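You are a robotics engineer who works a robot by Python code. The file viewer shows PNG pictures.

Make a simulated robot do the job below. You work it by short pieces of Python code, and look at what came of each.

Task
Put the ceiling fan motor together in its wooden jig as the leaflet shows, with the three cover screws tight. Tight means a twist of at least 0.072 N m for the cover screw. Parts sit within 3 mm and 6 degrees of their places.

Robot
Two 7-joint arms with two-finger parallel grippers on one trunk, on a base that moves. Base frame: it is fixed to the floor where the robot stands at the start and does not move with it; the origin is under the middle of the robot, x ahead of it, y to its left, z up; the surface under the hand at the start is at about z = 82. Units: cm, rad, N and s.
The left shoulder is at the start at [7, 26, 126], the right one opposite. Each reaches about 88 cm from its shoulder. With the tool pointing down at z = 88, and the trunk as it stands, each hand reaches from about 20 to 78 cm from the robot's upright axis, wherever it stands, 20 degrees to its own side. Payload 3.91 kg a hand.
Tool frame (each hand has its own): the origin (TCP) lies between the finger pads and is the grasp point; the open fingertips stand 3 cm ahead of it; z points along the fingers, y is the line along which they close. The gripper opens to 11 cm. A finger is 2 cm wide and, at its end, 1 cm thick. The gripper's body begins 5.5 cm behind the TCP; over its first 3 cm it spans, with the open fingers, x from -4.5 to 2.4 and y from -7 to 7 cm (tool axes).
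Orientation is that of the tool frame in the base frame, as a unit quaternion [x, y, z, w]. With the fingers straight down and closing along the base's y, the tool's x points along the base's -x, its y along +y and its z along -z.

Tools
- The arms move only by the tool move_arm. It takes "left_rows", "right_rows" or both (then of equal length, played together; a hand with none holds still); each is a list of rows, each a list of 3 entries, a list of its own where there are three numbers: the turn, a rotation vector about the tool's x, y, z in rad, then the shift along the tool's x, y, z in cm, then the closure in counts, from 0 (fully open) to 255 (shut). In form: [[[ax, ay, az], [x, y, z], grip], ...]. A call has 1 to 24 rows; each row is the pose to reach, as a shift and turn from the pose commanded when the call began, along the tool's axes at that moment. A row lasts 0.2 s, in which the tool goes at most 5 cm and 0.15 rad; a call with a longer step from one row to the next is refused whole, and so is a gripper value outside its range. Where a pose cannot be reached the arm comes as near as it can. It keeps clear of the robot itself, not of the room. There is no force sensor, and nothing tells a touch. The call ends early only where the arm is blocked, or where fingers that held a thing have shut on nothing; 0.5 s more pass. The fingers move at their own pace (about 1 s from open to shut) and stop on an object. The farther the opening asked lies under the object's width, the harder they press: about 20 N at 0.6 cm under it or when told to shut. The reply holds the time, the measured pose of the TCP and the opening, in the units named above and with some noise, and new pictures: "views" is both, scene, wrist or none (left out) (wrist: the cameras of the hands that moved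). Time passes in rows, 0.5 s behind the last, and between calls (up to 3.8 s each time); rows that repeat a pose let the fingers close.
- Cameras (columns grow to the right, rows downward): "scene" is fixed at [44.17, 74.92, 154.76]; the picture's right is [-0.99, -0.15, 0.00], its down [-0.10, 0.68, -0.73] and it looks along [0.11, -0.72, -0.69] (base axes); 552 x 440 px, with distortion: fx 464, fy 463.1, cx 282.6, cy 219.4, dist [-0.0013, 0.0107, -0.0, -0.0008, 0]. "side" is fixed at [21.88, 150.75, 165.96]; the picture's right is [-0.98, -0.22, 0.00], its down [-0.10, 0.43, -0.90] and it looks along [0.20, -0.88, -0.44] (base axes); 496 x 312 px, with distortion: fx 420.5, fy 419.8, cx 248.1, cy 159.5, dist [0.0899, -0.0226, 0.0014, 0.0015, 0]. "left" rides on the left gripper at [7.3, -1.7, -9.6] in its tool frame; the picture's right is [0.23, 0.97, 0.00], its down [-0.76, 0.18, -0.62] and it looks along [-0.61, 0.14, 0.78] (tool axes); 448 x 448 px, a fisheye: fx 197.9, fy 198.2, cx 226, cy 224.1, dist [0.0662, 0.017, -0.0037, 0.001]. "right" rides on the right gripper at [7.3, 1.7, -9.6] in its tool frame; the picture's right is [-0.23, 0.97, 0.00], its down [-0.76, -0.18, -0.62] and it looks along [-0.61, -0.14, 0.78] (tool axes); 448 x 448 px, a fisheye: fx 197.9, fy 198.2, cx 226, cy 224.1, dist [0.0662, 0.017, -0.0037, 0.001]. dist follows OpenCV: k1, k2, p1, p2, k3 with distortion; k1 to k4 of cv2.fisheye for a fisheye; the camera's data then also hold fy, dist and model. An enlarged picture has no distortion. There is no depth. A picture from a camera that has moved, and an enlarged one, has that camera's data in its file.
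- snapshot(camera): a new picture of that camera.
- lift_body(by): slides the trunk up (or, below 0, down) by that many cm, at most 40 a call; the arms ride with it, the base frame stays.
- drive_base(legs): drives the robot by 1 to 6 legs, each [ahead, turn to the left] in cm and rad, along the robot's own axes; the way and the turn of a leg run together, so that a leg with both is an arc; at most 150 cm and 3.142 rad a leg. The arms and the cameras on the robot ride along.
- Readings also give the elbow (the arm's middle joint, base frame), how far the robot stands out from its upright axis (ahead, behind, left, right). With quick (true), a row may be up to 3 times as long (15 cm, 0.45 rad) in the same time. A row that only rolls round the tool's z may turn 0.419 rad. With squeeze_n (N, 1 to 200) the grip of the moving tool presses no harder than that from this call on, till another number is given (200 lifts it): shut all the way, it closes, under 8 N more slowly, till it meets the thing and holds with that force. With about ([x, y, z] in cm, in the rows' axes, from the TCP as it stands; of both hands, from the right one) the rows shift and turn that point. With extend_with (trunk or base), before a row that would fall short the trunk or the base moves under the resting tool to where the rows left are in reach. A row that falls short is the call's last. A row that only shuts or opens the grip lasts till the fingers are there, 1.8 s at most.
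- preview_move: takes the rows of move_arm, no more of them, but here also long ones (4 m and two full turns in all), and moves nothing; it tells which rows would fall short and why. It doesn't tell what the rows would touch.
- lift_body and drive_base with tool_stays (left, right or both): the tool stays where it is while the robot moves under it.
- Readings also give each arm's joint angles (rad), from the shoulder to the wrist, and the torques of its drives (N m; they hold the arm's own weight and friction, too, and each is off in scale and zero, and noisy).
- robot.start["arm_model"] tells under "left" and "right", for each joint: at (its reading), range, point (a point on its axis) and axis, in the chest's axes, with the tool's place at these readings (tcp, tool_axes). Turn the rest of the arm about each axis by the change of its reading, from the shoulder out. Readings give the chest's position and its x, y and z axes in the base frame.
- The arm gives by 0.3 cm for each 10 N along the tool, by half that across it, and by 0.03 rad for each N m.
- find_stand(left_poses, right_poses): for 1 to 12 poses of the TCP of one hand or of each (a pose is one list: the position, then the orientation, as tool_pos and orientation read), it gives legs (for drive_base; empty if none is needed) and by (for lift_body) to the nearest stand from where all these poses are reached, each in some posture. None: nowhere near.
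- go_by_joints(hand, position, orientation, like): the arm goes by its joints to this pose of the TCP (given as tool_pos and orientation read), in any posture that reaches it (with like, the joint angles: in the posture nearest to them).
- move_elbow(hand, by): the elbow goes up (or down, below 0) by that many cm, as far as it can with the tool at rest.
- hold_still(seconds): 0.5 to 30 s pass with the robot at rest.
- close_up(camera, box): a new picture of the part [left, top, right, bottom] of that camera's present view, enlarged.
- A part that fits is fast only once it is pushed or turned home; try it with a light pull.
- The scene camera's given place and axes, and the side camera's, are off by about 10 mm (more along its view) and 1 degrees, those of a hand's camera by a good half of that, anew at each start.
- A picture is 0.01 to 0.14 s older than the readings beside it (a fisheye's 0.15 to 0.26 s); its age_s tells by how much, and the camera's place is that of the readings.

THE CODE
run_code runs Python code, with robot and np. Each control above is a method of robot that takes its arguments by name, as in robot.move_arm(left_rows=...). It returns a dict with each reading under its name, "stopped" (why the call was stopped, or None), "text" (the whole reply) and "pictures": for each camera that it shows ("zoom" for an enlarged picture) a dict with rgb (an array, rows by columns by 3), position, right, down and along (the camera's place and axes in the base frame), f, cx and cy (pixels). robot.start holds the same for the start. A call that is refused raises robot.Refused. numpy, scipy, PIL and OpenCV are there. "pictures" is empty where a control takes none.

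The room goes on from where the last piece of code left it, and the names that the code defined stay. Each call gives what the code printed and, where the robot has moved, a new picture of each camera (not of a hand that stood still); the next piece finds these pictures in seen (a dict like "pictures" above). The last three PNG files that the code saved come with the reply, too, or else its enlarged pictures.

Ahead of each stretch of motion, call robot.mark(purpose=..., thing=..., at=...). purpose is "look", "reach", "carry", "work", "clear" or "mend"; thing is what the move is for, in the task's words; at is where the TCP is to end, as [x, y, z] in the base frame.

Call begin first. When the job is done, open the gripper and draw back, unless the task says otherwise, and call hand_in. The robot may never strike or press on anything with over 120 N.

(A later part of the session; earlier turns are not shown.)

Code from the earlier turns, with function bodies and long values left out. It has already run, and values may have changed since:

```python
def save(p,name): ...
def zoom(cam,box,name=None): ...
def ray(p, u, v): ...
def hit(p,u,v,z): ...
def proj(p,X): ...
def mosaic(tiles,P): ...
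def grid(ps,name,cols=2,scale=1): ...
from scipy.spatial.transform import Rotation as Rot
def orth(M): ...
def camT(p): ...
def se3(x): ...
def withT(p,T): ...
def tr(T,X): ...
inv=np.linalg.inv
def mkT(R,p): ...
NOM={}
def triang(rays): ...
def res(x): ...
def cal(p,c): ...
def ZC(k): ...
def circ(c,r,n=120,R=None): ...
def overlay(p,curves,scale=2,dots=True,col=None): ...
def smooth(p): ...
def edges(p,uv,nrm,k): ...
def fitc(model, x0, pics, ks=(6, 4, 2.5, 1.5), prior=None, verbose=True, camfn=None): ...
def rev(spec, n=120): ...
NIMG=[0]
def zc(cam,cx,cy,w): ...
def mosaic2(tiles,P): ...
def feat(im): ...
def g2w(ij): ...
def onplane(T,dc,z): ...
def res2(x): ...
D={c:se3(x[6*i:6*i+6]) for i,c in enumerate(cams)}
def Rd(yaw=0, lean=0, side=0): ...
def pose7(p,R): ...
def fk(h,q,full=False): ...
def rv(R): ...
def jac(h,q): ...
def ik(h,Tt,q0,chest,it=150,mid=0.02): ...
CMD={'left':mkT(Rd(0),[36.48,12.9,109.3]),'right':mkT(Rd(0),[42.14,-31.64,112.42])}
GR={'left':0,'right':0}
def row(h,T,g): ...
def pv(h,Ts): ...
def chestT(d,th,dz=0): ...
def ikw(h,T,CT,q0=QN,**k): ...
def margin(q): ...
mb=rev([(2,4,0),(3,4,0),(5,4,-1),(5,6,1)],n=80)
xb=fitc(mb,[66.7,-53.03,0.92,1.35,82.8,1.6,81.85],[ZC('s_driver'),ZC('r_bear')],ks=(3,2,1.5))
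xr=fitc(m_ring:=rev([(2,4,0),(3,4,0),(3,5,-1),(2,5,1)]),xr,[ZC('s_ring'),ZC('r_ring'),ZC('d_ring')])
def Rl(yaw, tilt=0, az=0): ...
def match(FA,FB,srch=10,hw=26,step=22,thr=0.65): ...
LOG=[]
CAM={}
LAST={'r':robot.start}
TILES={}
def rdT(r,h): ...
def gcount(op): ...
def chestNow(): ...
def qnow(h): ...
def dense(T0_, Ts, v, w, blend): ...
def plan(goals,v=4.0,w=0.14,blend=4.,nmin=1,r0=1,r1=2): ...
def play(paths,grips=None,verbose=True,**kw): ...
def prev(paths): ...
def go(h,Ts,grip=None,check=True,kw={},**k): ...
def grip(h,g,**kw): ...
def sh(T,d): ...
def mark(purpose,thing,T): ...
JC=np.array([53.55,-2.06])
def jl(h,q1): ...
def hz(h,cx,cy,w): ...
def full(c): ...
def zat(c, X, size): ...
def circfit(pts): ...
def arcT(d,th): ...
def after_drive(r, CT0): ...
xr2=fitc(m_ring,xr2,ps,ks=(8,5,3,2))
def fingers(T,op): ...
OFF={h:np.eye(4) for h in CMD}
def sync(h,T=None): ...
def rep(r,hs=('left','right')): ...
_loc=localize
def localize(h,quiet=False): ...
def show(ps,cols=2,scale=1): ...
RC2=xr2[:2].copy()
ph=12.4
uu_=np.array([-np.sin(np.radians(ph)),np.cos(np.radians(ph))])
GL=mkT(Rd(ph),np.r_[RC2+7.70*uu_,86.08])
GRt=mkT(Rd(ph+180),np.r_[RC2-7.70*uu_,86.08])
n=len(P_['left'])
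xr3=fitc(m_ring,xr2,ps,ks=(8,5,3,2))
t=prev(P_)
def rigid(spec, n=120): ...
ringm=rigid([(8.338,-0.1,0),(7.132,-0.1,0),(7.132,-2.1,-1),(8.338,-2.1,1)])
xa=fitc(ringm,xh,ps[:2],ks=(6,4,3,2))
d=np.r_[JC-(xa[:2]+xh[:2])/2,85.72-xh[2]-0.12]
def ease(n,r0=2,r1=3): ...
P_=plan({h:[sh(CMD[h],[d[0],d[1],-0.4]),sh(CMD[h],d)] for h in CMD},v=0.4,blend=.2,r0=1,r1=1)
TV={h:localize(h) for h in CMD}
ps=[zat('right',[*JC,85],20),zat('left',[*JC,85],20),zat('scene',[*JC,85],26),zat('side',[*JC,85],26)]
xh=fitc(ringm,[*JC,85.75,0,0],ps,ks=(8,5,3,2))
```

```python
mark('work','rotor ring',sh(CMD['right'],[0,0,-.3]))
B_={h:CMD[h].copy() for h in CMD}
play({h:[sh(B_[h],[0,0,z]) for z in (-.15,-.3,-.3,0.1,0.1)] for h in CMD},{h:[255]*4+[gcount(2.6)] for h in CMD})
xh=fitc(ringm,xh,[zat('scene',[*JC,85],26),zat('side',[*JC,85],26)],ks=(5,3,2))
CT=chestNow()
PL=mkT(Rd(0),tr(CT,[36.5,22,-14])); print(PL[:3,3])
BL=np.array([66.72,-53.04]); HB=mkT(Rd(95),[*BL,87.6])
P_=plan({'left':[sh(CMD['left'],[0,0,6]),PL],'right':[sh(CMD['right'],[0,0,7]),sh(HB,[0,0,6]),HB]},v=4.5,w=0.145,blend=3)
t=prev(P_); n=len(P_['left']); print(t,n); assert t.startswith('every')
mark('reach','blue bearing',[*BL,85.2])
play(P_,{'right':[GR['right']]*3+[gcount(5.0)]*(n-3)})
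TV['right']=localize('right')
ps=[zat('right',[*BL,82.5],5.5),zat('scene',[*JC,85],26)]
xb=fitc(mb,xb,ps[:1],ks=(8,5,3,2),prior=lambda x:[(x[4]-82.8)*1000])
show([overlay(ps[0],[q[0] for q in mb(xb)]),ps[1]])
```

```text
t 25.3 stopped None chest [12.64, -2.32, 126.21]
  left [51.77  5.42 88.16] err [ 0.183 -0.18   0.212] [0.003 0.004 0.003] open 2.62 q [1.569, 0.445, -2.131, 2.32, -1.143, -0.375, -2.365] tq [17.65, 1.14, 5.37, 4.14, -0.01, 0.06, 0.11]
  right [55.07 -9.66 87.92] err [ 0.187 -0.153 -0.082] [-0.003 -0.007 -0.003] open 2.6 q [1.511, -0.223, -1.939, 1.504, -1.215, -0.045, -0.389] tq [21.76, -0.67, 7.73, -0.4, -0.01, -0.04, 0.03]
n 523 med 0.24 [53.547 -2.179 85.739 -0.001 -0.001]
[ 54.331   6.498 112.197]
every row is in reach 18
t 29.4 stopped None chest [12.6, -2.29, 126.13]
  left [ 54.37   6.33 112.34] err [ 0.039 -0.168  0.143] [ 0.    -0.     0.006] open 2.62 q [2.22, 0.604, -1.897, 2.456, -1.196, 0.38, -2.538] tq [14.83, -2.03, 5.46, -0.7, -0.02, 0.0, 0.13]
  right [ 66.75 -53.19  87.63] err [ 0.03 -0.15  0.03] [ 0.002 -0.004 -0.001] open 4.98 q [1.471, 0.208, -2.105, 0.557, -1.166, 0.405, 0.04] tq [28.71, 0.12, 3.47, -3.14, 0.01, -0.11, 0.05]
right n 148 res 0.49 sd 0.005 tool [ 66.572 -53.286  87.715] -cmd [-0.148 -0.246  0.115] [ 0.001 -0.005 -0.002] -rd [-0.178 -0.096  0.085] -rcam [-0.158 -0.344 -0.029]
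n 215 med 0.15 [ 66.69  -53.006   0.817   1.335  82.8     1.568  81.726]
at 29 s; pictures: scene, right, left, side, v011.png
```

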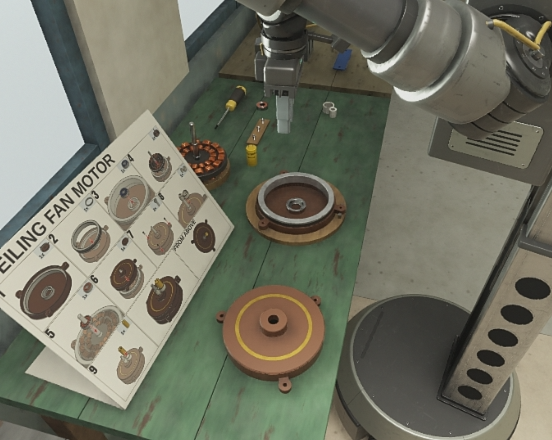

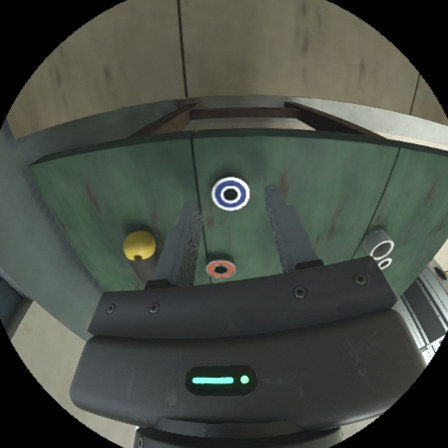

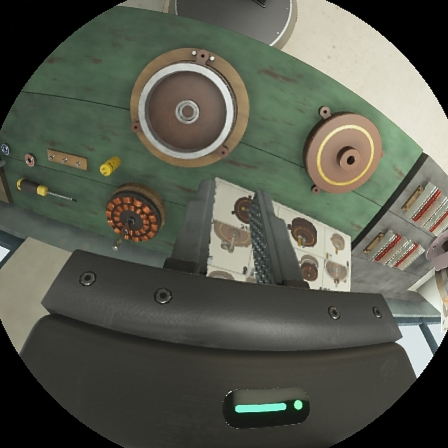

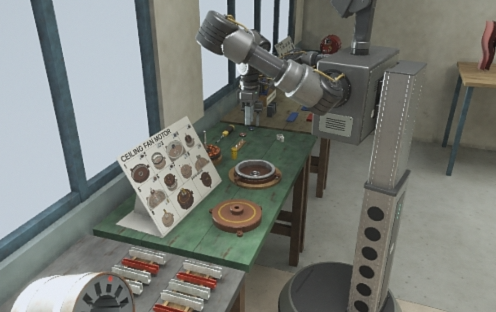

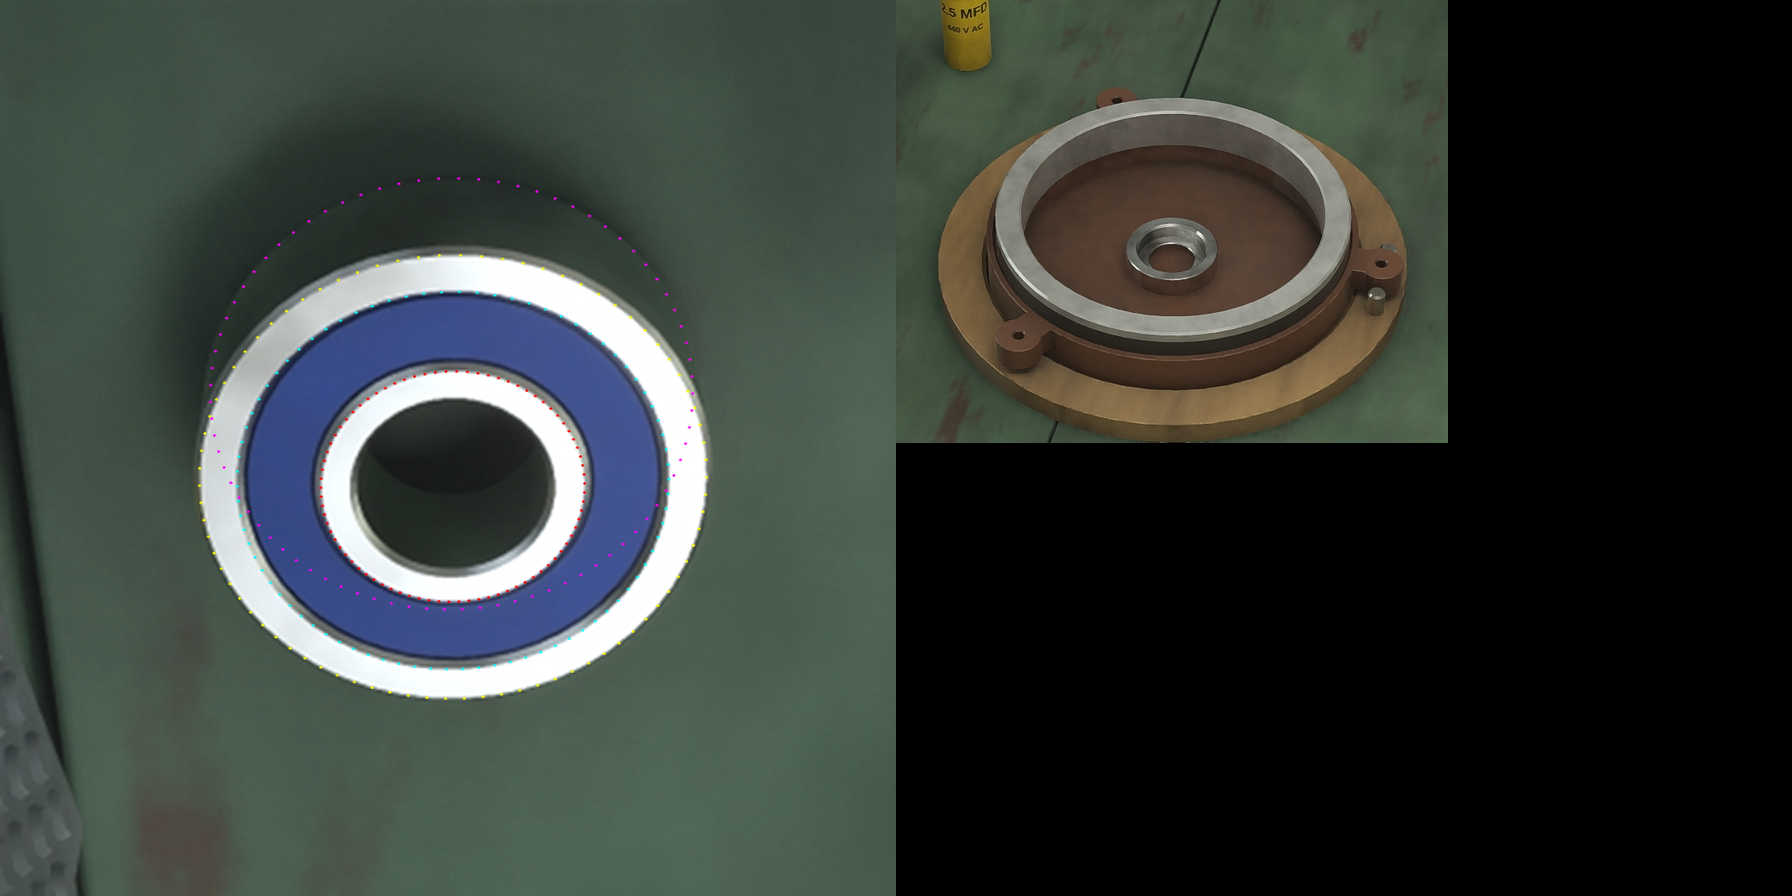

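```python
ms=rev([(2,3,0),(4,5,-1),(6,7,-1)],n=80)
pl=[withT(p,CAM['left']) for p in TILES['left']]+[ZC('s_seat')]
xs_=fitc(ms,[*JC,2.19,83.3,1.12,82.45,1.75,83.33],pl,ks=(5,3,2))
def posfix(h):
    # take the position found in the pictures as the commanded one
    d=TV[h][:3,3]-CMD[h][:3,3]; CMD[h][:3,3]+=d; OFF[h][:3,3]+=d
posfix('right')
G=mkT(Rd(95),[*xb[:2],85.30])
P_=plan({'right':[G]},v=1.2,r1=1)['right']
play({'right':P_+[G]},{'right':[GR['right']]*len(P_)+[255]})
TV['right']=localize('right')
bluem=rigid([(0.817,0,0),(1.335,0,0),(1.568,0,0)],n=80)
p=zat('right',[*BL,82.5],5.5); xg=fitc(bluem,[*xb[:2],82.8,0,0],[p],ks=(12,8,5,3,2)); print(tr(inv(TV['right']),xg[:3]))
show([overlay(p,[q[0] for q in bluem(xg)]),overlay(pl[-1],[q[0] for q in ms(xs_)])])
```

```text
n 388 med 0.29 [53.566 -2.092  2.185 83.261  1.121 82.522  1.731 83.297]
t 31.3 stopped None chest [12.61, -2.29, 126.13]
  right [ 66.682 -53.226  85.465] err [-0.008 -0.22   0.165] [-0.001 -0.004 -0.001] open 3.1 q [1.419, 0.157, -2.168, 0.454, -1.119, 0.468, 0.033] tq [28.62, -0.87, 2.38, -3.7, -0.02, 0.06, 0.05]
right n 121 res 0.50 sd 0.008 tool [ 66.704 -53.009  85.313] -cmd [ 0.015 -0.003  0.013] [ 0.001 -0.005 -0.002] -rd [-0.126 -0.029 -0.037] -rcam [-0.054 -0.345  0.05 ]
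n 237 med 0.2 [ 66.744 -53.016  82.774   0.     -0.004]
[ 0.012 -0.026  2.539]
at 31 s; pictures: scene, right, side, v012.png
```

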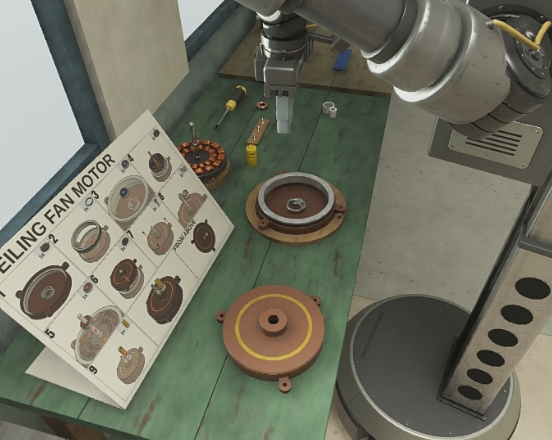

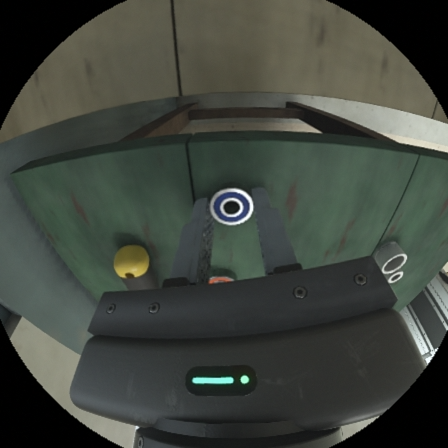

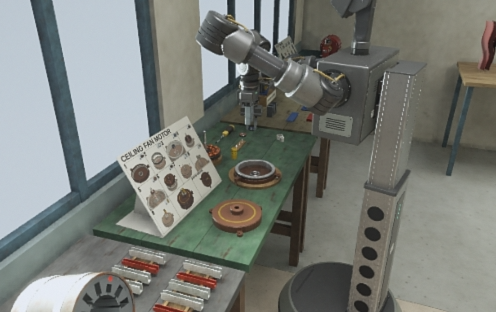

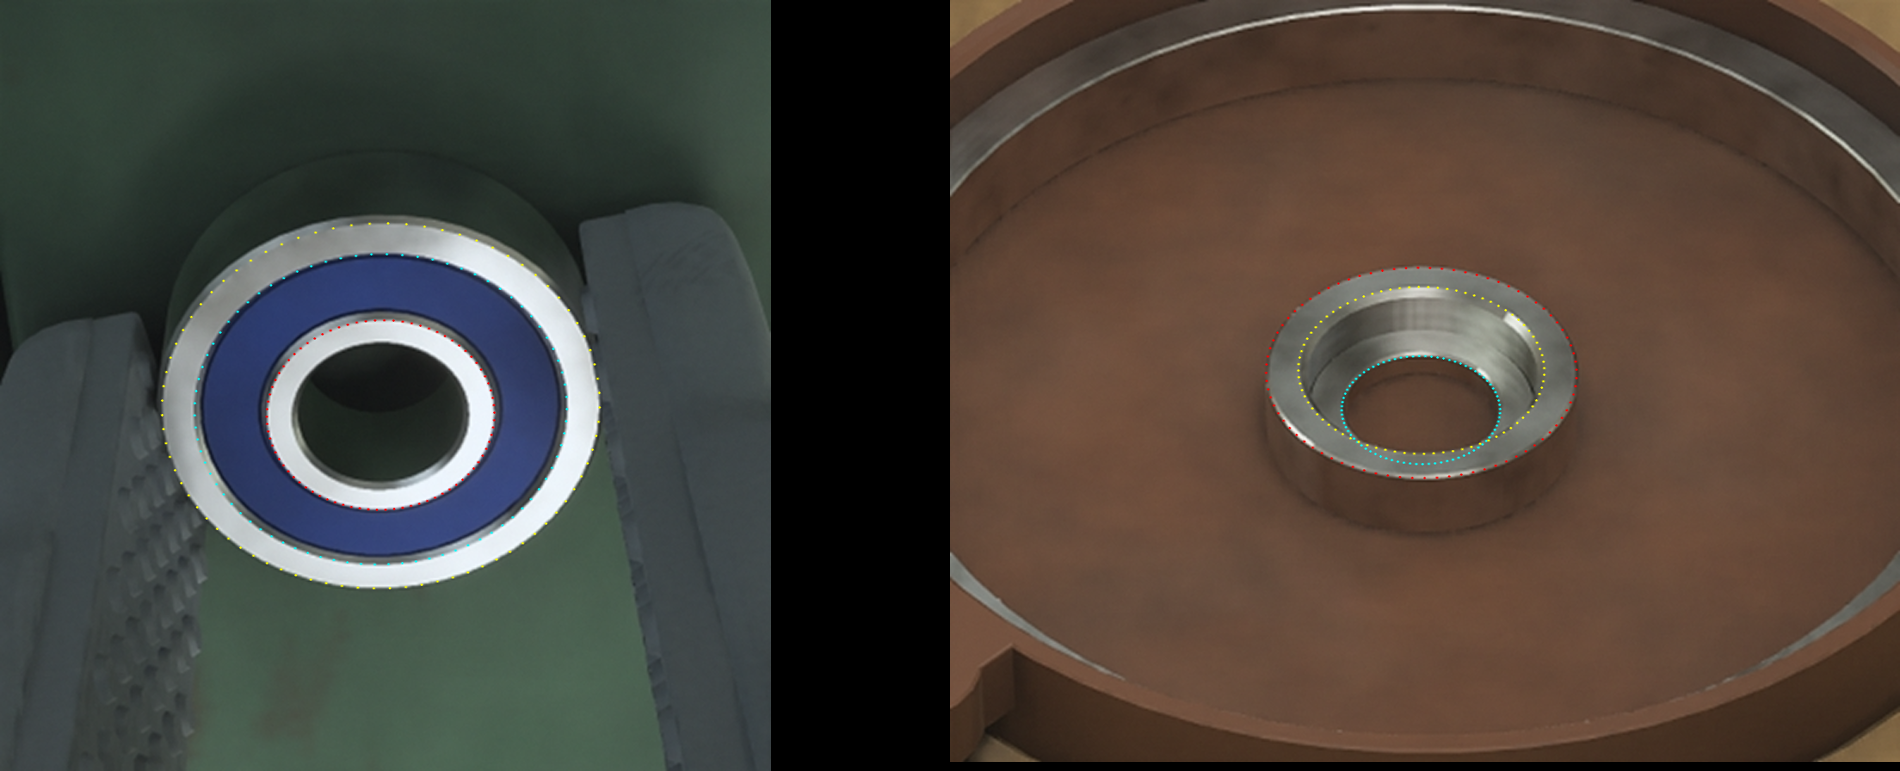

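```python
CT=chestNow(); M_=CT@arcT(1.5,0.33)@inv(CT)
HJ=mkT(Rd(105),[*JC,92.5]); pre=inv(M_)@HJ; pre=mkT(Rd(105-np.degrees(.33)),[*pre[:2,3],92.5]); print(pre[:3,3])
mark('carry','blue bearing',[*JC,86.4])
go('right',[sh(CMD['right'],[0,0,7]),pre],blend=3.5,r0=2)
CT=chestNow(); r=robot.drive_base(legs=[[1.5,0.33]])
for h in CMD: OFF[h]=np.eye(4)
after_drive(r,CT)
for h in CMD: CMD[h][:3,3]=rdT(r,h)[:3,3]
go('right',[mkT(Rd(105),[*JC,87.7])],v=2.5)
TV['right']=localize('right'); TV['left']=localize('left')
p=zat('right',[*JC,84.3],7); xg=fitc(bluem,[*tr(TV['right'],[0.01,-0.03,2.54]),0,0],[p],ks=(8,5,3,2)); print(tr(inv(TV['right']),xg[:3]))
p2=zat('scene',[*JC,84.3],9)
seatm=rigid([(2.19,-0.05,0)],n=80)
cv=[q[0] for q in bluem(xg)]+[circ([*JC,83.27],2.19)]
show([overlay(p,cv),overlay(p2,cv)])
```

```text
[ 50.104 -14.626  92.5  ]
t 34.9 stopped None chest [12.63, -2.36, 125.66]
  right [ 50.092 -14.846  92.535] err [-0.013 -0.22   0.035] [ 0.001 -0.001 -0.002] open 3.1 q [1.66, -0.075, -1.939, 1.873, -1.185, -0.026, 1.662] tq [20.92, -0.33, 7.61, -0.82, -0.01, 0.02, -0.01]
t 36.9 stopped None chest [14.18, -2.58, 125.67]
  left [ 50.9   19.3  112.25] err [ 0.135 -0.     0.053] [-0.002  0.002  0.006] open 2.62 q [2.229, 0.607, -1.888, 2.454, -1.201, 0.396, -2.541] tq [15.51, -1.46, 5.63, -0.6, -0.01, 0.02, 0.08]
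  right [53.63 -1.95 92.3 ] err [ 0.013  0.121 -0.2  ] [ 0.    -0.003 -0.001] open 3.1 q [1.66, -0.077, -1.939, 1.873, -1.185, -0.028, 1.662] tq [21.34, -0.17, 7.61, -0.71, -0.14, 0.06, 0.07]
t 38.0 stopped None chest [14.27, -2.61, 125.56]
  right [53.71 -2.01 87.78] err [0.16 0.05 0.08] [ 0.002 -0.001 -0.002] open 3.1 q [1.566, -0.087, -2.0, 1.803, -1.15, -0.105, 1.604] tq [21.14, -0.23, 7.54, -0.1, 0.09, -0.06, 0.03]
right n 97 res 0.56 sd 0.009 tool [53.674 -2.175 88.02 ] -cmd [ 0.124 -0.115  0.32 ] [ 0.003 -0.002 -0.002] -rd [-0.036 -0.165  0.24 ] -rcam [-0.002 -0.158  0.055]
left n 272 res 0.44 sd 0.017 tool [ 50.85   19.049 112.146] -cmd [-0.05  -0.251 -0.104] [0.    0.001 0.004] -rd [-0.07  -0.201 -0.074] -rcam [-0.163 -0.139  0.   ]
n 237 med 0.22 [53.706 -2.162 85.461  0.004 -0.003]
[ 0.002 -0.026  2.56 ]
at 38 s; pictures: scene, right, left, side, v013.png
```

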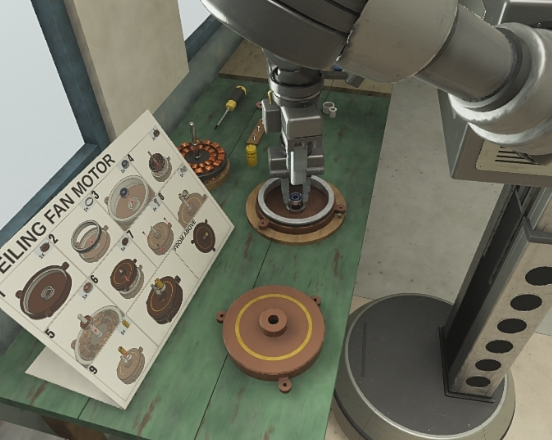

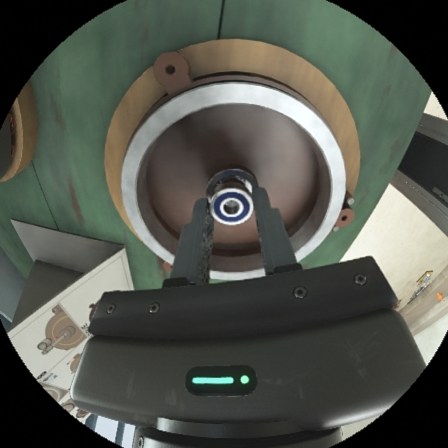

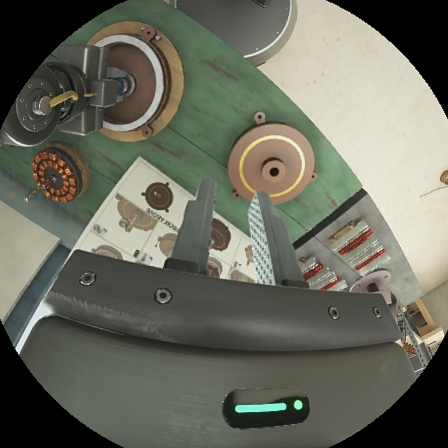

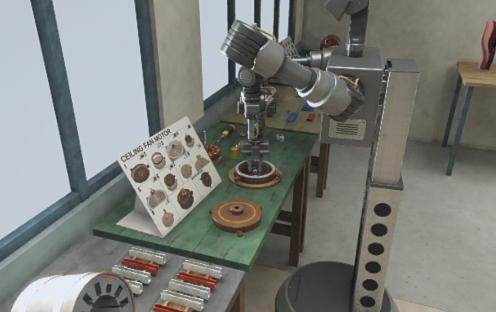

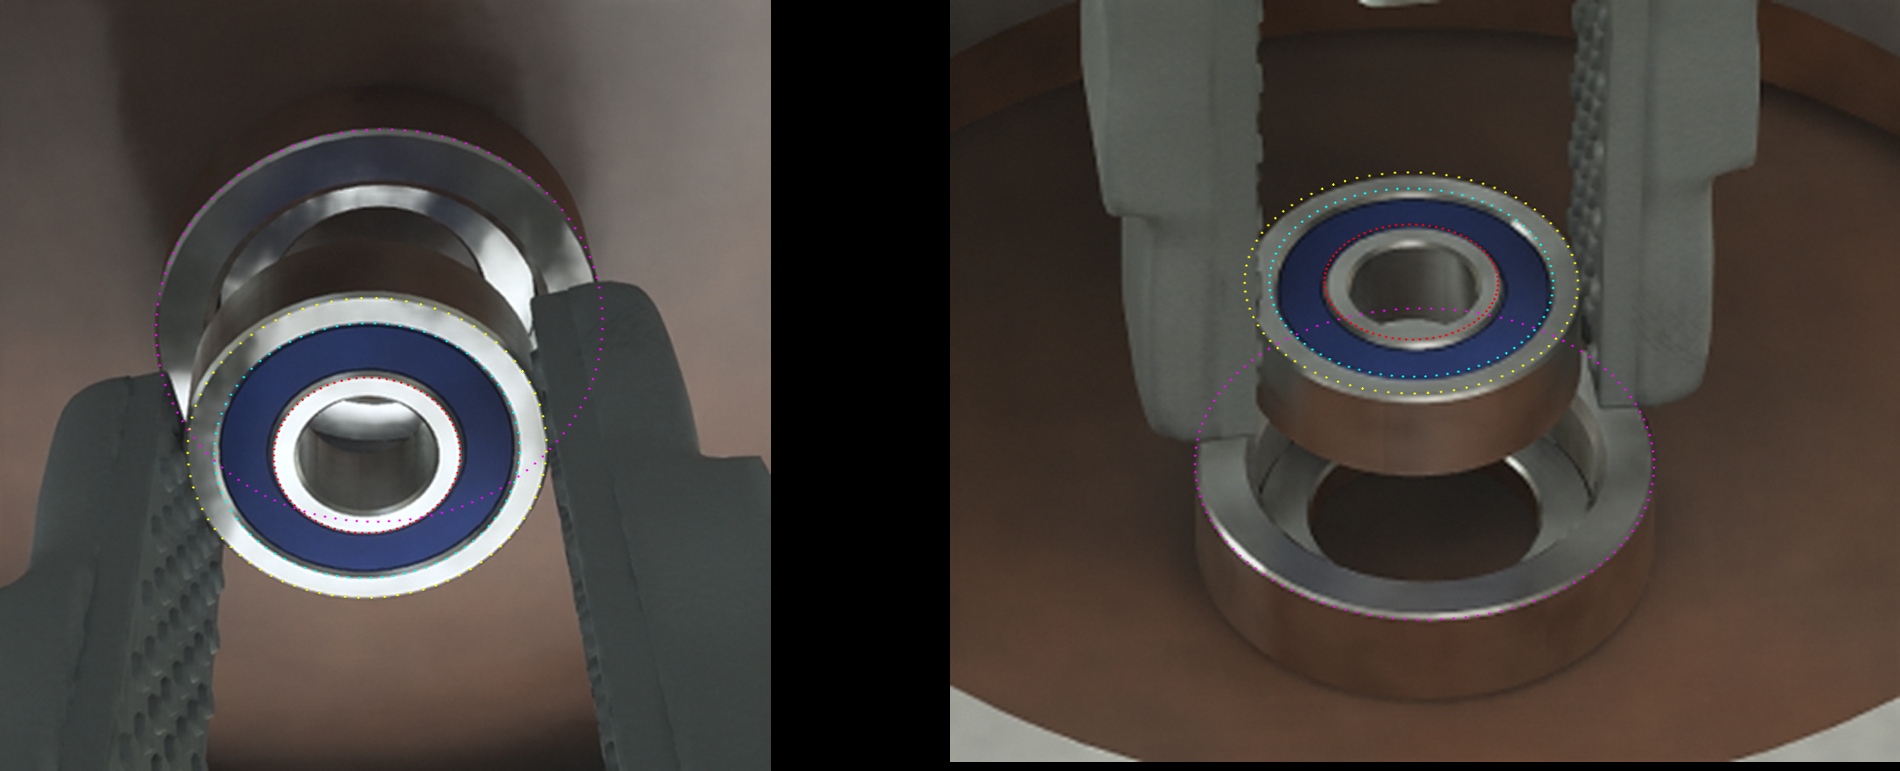

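```python
JC=np.array([53.555,-2.08])
posfix('right')
G=sh(CMD['right'],[-0.12,0.08,-1.55])
go('right',[sh(G,[0,0,1.0]),G],v=0.5,blend=.2,r1=1)
TV['right']=localize('right')
p=zat('right',[*JC,83.8],7); xg=fitc(bluem,[*tr(TV['right'],[0.0,-0.03,2.55]),0,0],[p],ks=(12,8,5,3,2)); print(tr(inv(TV['right']),xg[:3]))
p2=zat('scene',[*JC,83.8],9)
show([p,p2],scale=2)
```

```text
t 39.3 stopped None chest [14.1, -2.69, 125.64]
  right [53.524 -1.995 86.9  ] err [-0.03  0.1   0.43] [ 0.     0.    -0.001] open 3.1 q [1.538, -0.094, -2.016, 1.777, -1.143, -0.12, 1.587] tq [18.02, -1.48, 5.73, -0.2, 0.25, -0.05, 0.03]
right n 59 res 0.39 sd 0.011 tool [53.5   -2.061 86.591] -cmd [-0.054  0.035  0.121] [ 0.002 -0.001 -0.   ] -rd [ 0.1   -0.181  0.011] -rcam [-0.028 -0.284  0.074]
n 233 med 0.24 [53.531 -2.046 84.021  0.005 -0.002]
[-0.001 -0.029  2.57 ]
at 39 s; pictures: scene, right, side, v014.png
```

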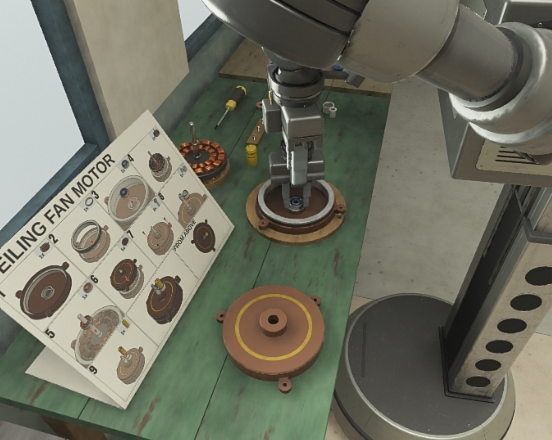

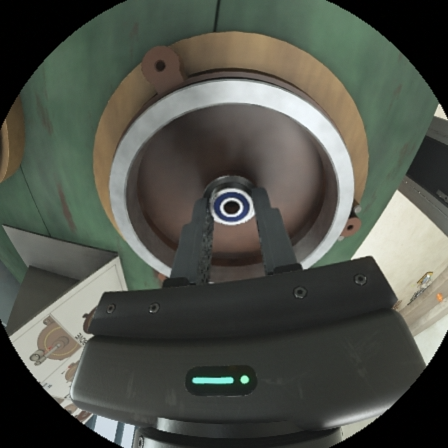

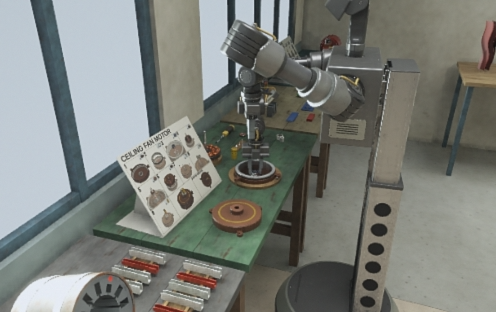

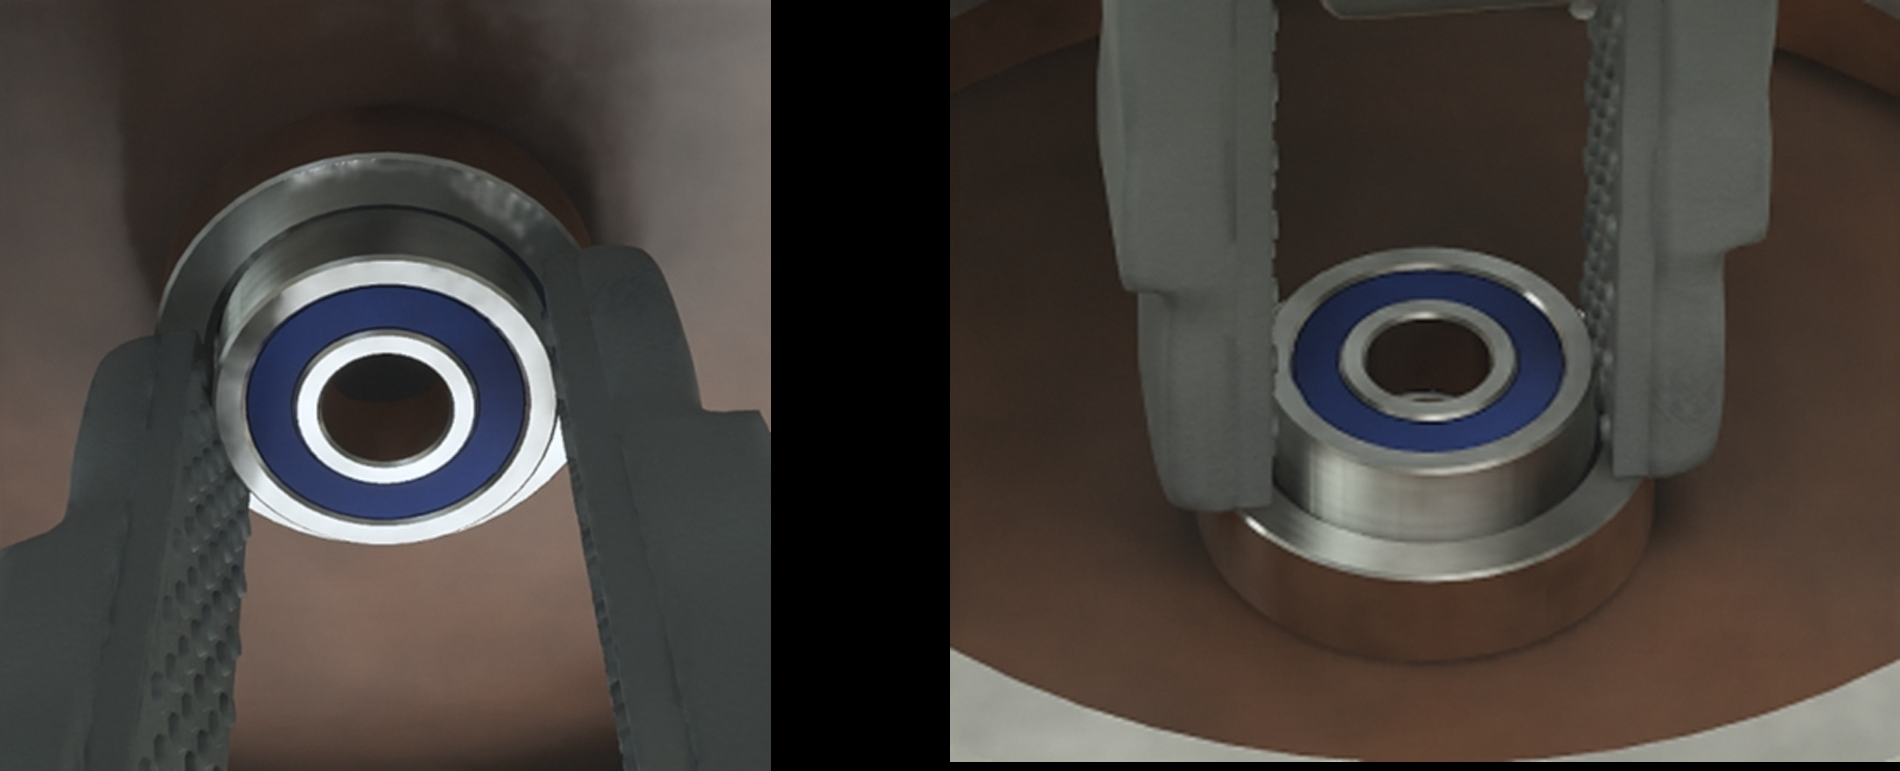

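```python
mark('work','blue bearing',[*JC,86.5])
B=mkT(CMD['right'][:3,:3],[*JC,86.47])
play({'right':[CMD['right'],sh(B,[0,0,.5]),sh(B,[0,0,1.0]),sh(B,[0,0,1.05]),sh(B,[0,0,1.05])]},{'right':[gcount(3.7)]*4+[gcount(1.4)]})
TV['right']=localize('right')
p=zat('right',[*JC,83.8],7); p2=zat('scene',[*JC,83.8],9)
for z in (84.0,83.55): xg=fitc(bluem,[*JC,z,0,0],[p,p2],ks=(8,5,3,2))
show([p,p2],scale=2)
```

```text
t 41.5 stopped None chest [14.13, -2.6, 125.7]
  right [53.774 -2.035 87.56 ] err [0.219 0.045 0.04 ] [ 0.     0.    -0.001] open 1.38 q [1.552, -0.093, -2.004, 1.791, -1.154, -0.112, 1.599] tq [21.23, -0.81, 7.54, 0.07, 0.03, 0.03, 0.02]
right n 83 res 0.44 sd 0.009 tool [53.53  -2.024 87.321] -cmd [-0.025  0.056 -0.199] [ 0.001 -0.001 -0.001] -rd [-0.12  -0.104  0.081] -rcam [ 0.005 -0.211 -0.014]
n 142 med 0.81 [53.568 -2.07  83.96  -0.083  0.03 ]
n 275 med 0.38 [53.554 -2.069 83.628  0.002 -0.005]
at 42 s; pictures: scene, right, side, v015.png
```

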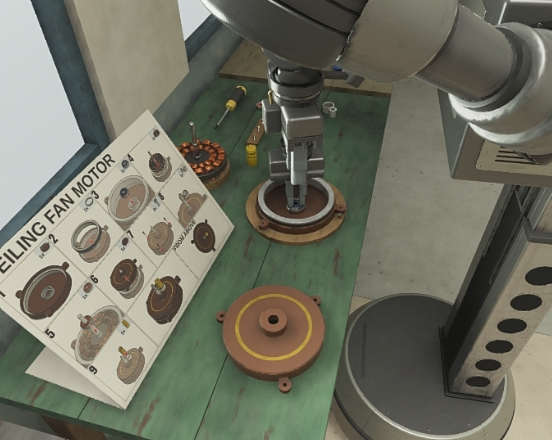

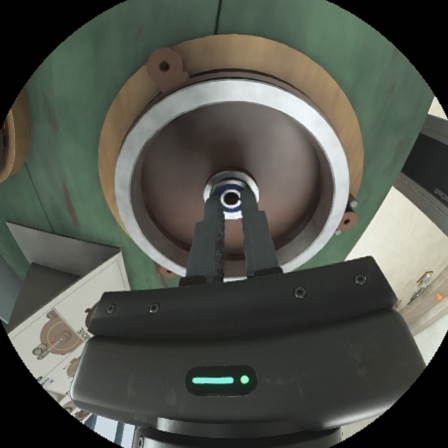

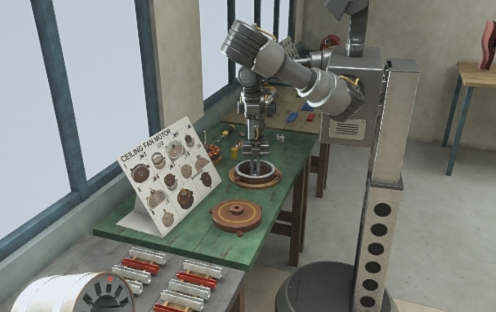

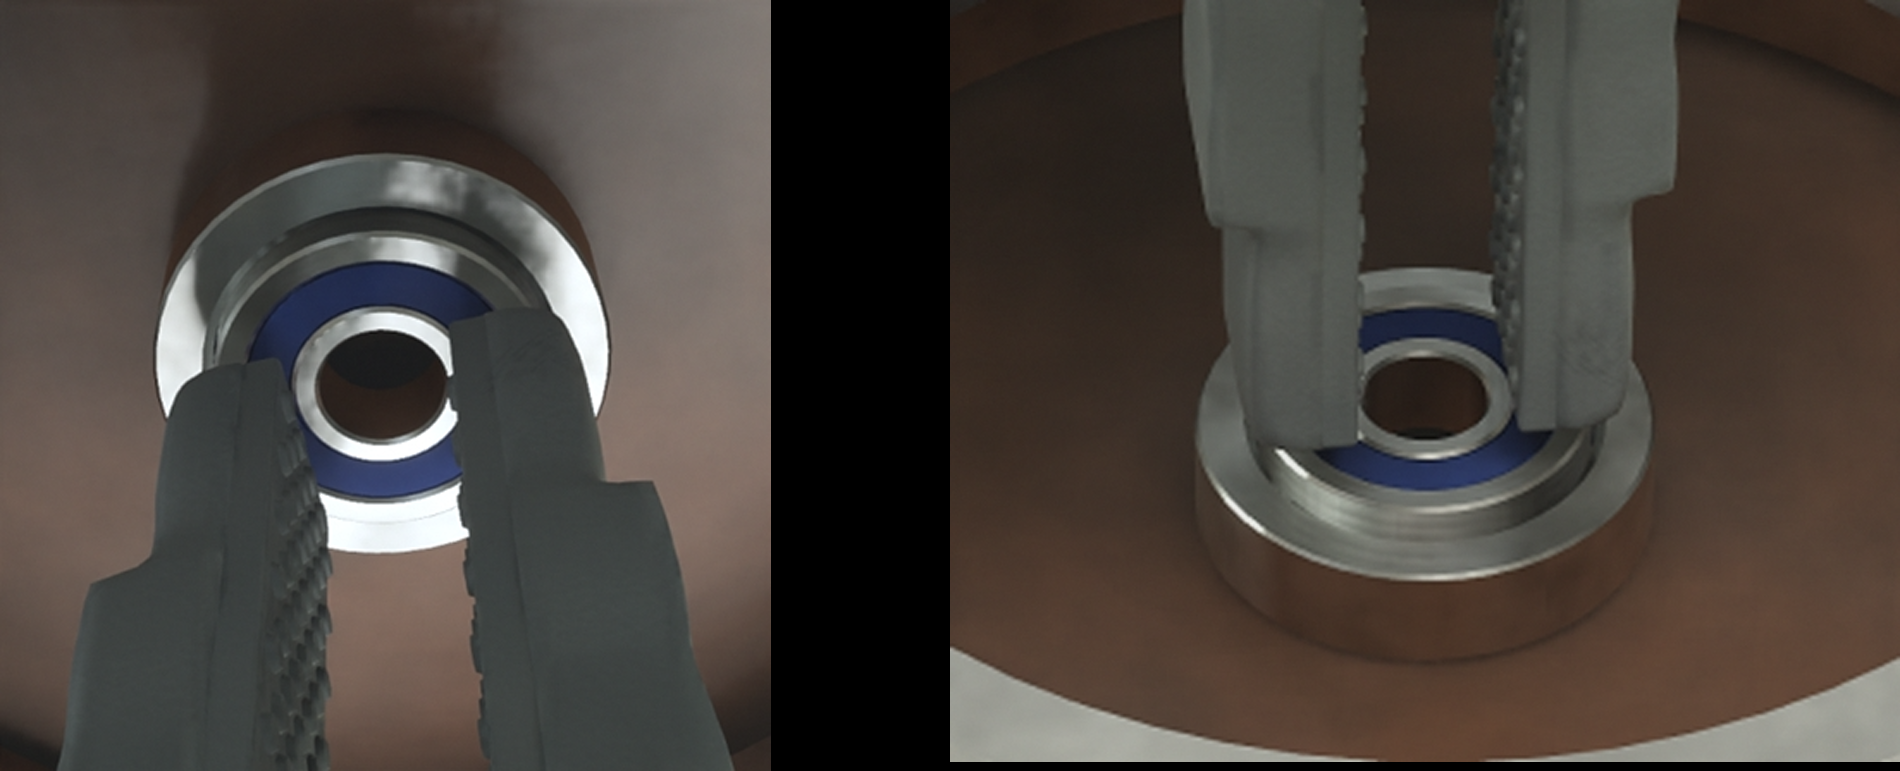

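```python
posfix('right'); B=CMD['right'].copy(); z0=B[2,3]
play({'right':[sh(B,[0,0,z-z0]) for z in (86.9,86.5,86.2,85.95,85.95)]})
TV['right']=localize('right')
p=zat('right',[*JC,83.8],7); p2=zat('scene',[*JC,83.8],9)
xg=fitc(bluem,[*JC,83.58,0,0],[p,p2],ks=(8,5,3,2))
ST=np.array([78.59,-11.65])
pst=[zat('scene',[*ST,89],20),zat('left',[*ST,89],20),zat('side',[*ST,89],22)]
cv=[circ([*ST,96],0.7,30),circ([*ST,87.0],0.95,30),circ([*ST,86.4],6.9),circ([*ST,81.83],7.4)]
show([p2]+[overlay(q,cv,scale=1) for q in pst],scale=2)
```

```text
t 42.6 stopped None chest [13.95, -2.74, 125.67]
  right [53.56  -1.879 86.952] err [0.029 0.145 1.002] [ 0.     0.    -0.001] open 1.37 q [1.539, -0.093, -2.009, 1.775, -1.15, -0.115, 1.583] tq [12.43, -1.78, 2.34, -0.29, 0.75, 0.09, 0.02]
right n 71 res 0.42 sd 0.009 tool [53.539 -2.085 86.887] -cmd [ 0.008 -0.061  0.937] [ 0. -0.  0.] -rd [ 0.079 -0.265  0.057] -rcam [ 0.075 -0.158 -0.015]
n 238 med 0.33 [53.558 -2.072 83.616  0.001 -0.001]
at 43 s; pictures: scene, right, side, v016.png
```

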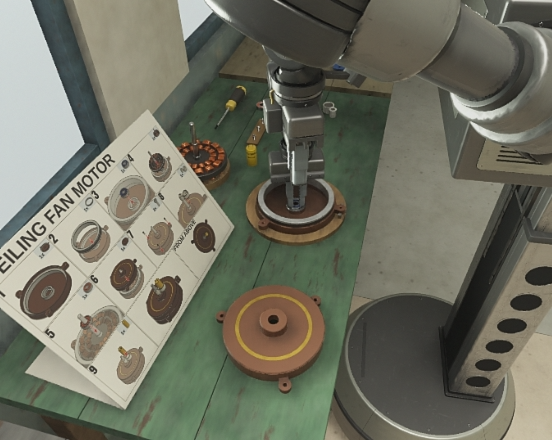

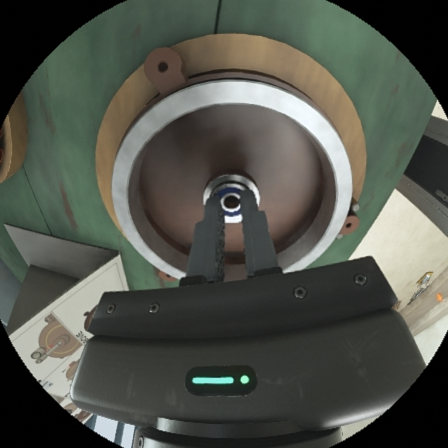

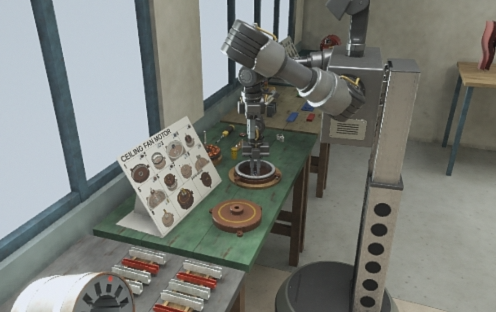

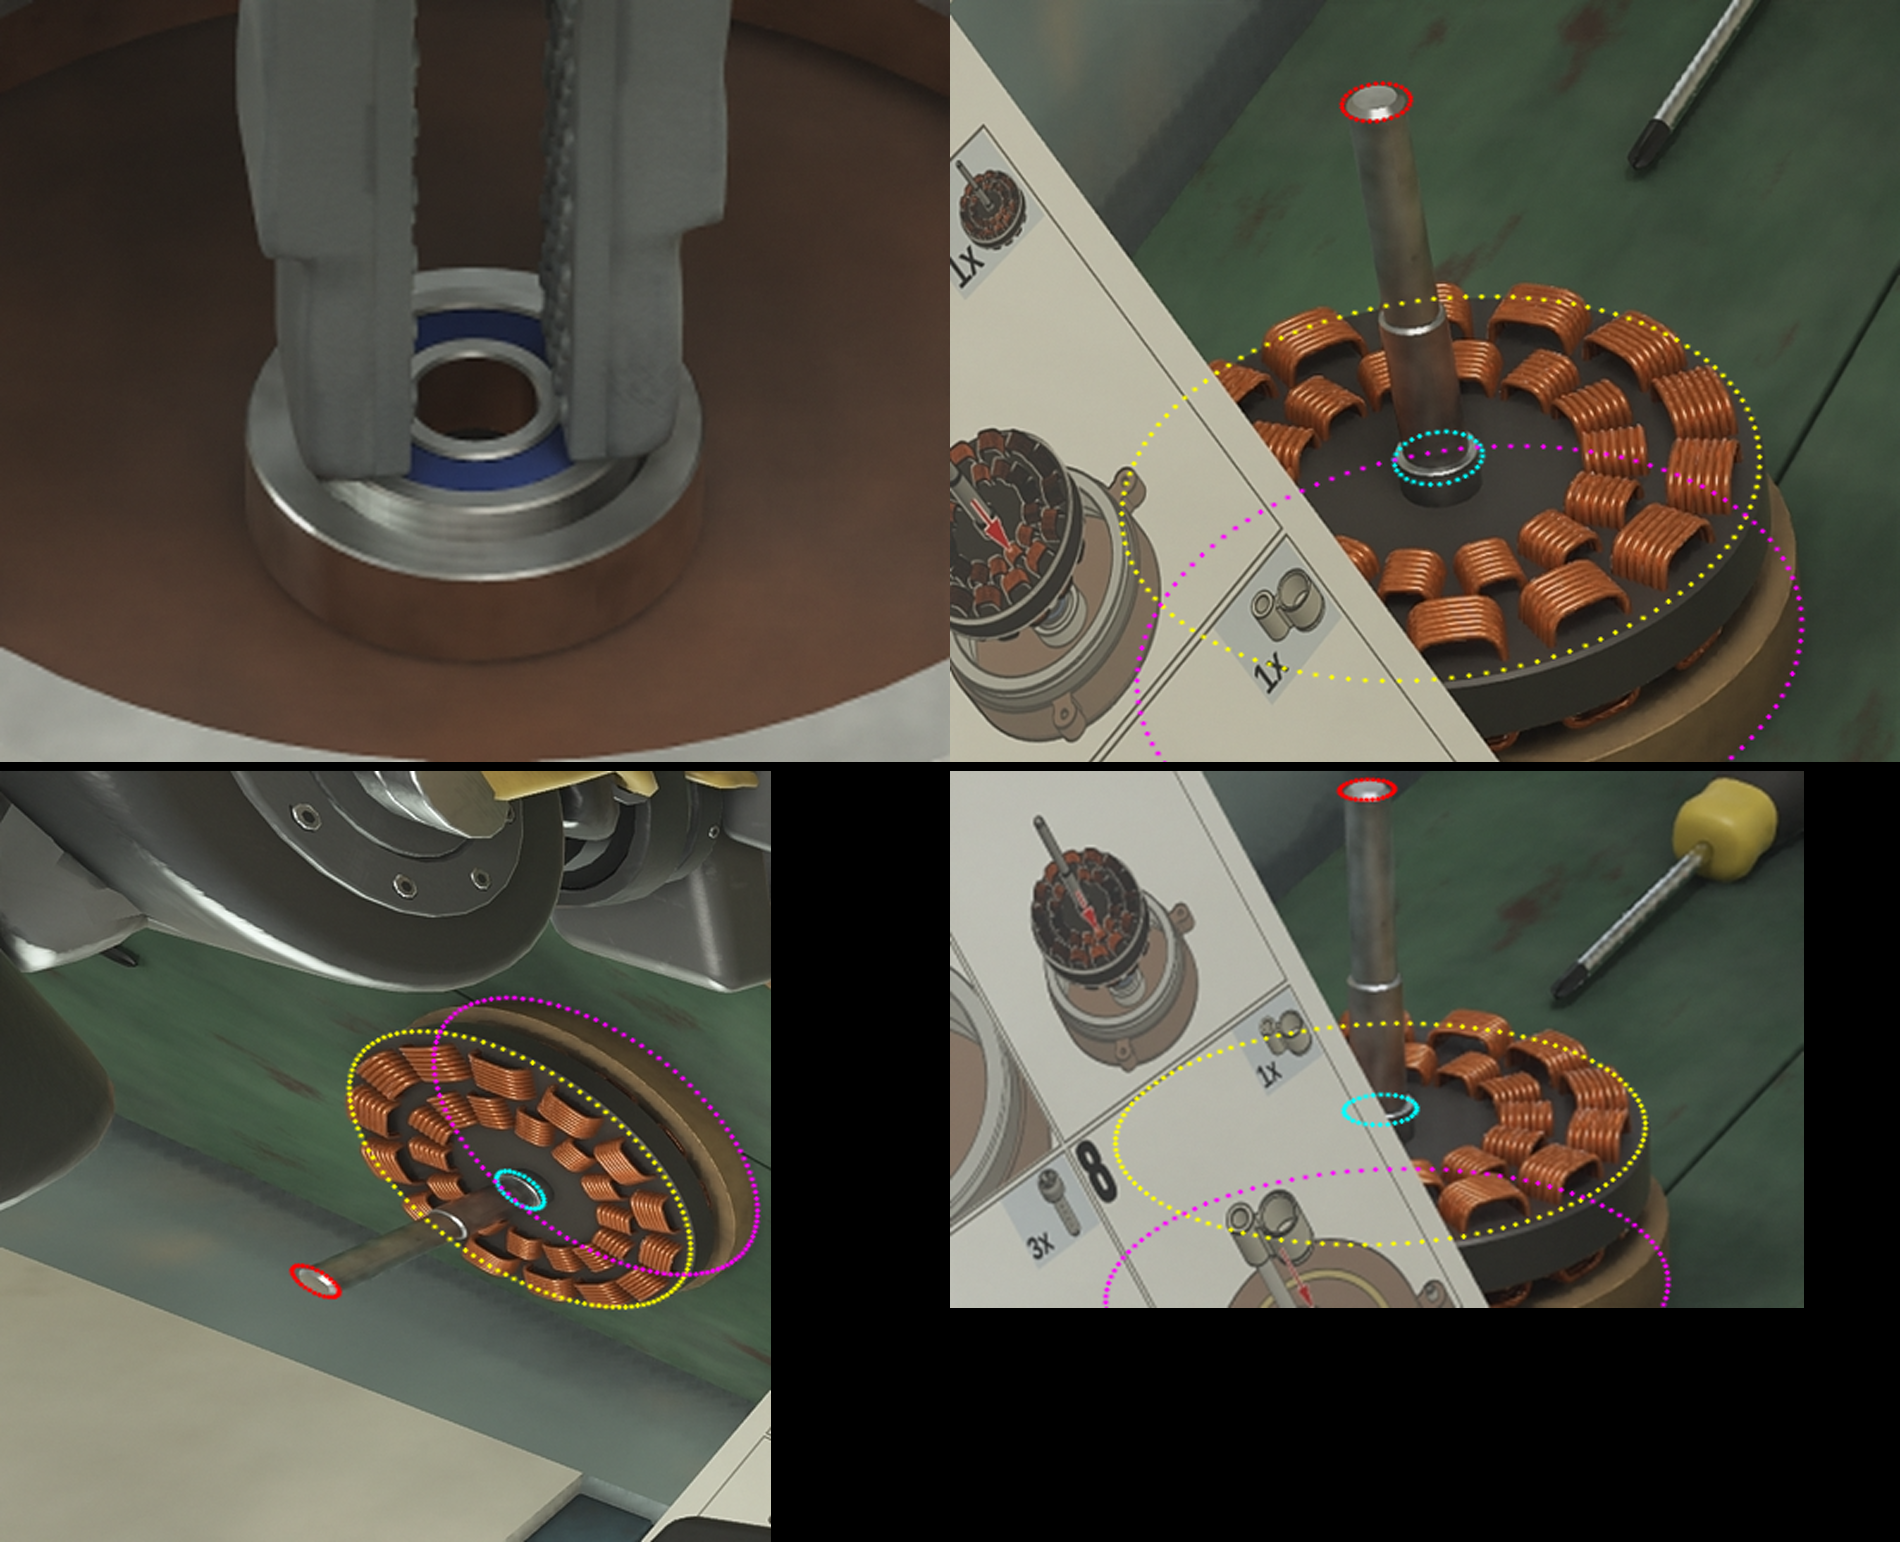

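```python
TIP=3.27
ov=overlay(p2,fingers(TV['right'],1.5),scale=1.5)
mark('reach','stator',[*ST,94.3])
H=mkT(Rd(90),[*ST,99.8])
P_=plan({'right':[sh(CMD['right'],[0,0,9]),sh(H,[-3,0,3.5]),H]},blend=4); print(prev(P_)); n=len(P_['right'])
play(P_,{'right':[GR['right']]*2+[gcount(3.6)]*(n-2)})
TV['right']=localize('right'); TV['left']=localize('left')
pst=[zat('right',[*ST,88],17),zat('scene',[*ST,89],20),zat('left',[*ST,89],20),zat('side',[*ST,89],22)]
mst=rev([(2,3,1),(4,5,0),(6,7,1),(8,9,1)],n=80)
xst=fitc(mst,[*ST,6.97,86.25,0.45,96.05,0.88,87.0,0.72,90.6],pst,ks=(5,3,2))
show([overlay(q,[c[0] for c in mst(xst)],scale=1.5) for q in pst[:3]]+[ov],scale=2)
```

```text
every row is in reach
t 45.6 stopped None chest [14.15, -2.62, 125.57]
  right [ 78.5   -11.789  99.852] err [-0.09  -0.139  0.052] [ 0.001 -0.001  0.   ] open 3.62 q [1.765, -0.035, -2.117, 0.946, -1.216, 0.475, 1.011] tq [27.3, 0.0, 4.96, -3.96, -0.06, 0.02, -0.01]
right n 160 res 0.36 sd 0.011 tool [ 78.348 -11.82   99.879] -cmd [-0.242 -0.17   0.079] [ 0.002 -0.005 -0.   ] -rd [-0.052 -0.09   0.149] -rcam [-0.029 -0.189 -0.023]
left n 283 res 0.42 sd 0.016 tool [ 50.878  19.058 112.152] -cmd [-0.022 -0.242 -0.098] [0.    0.001 0.004] -rd [ 0.018 -0.072 -0.088] -rcam [ 0.069 -0.063 -0.021]
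n 672 med 0.25 [ 78.63  -11.726   6.951  86.087   0.451  96.059   0.885  87.102   0.716  90.67 ]
at 46 s; pictures: scene, right, side, v017.png
```

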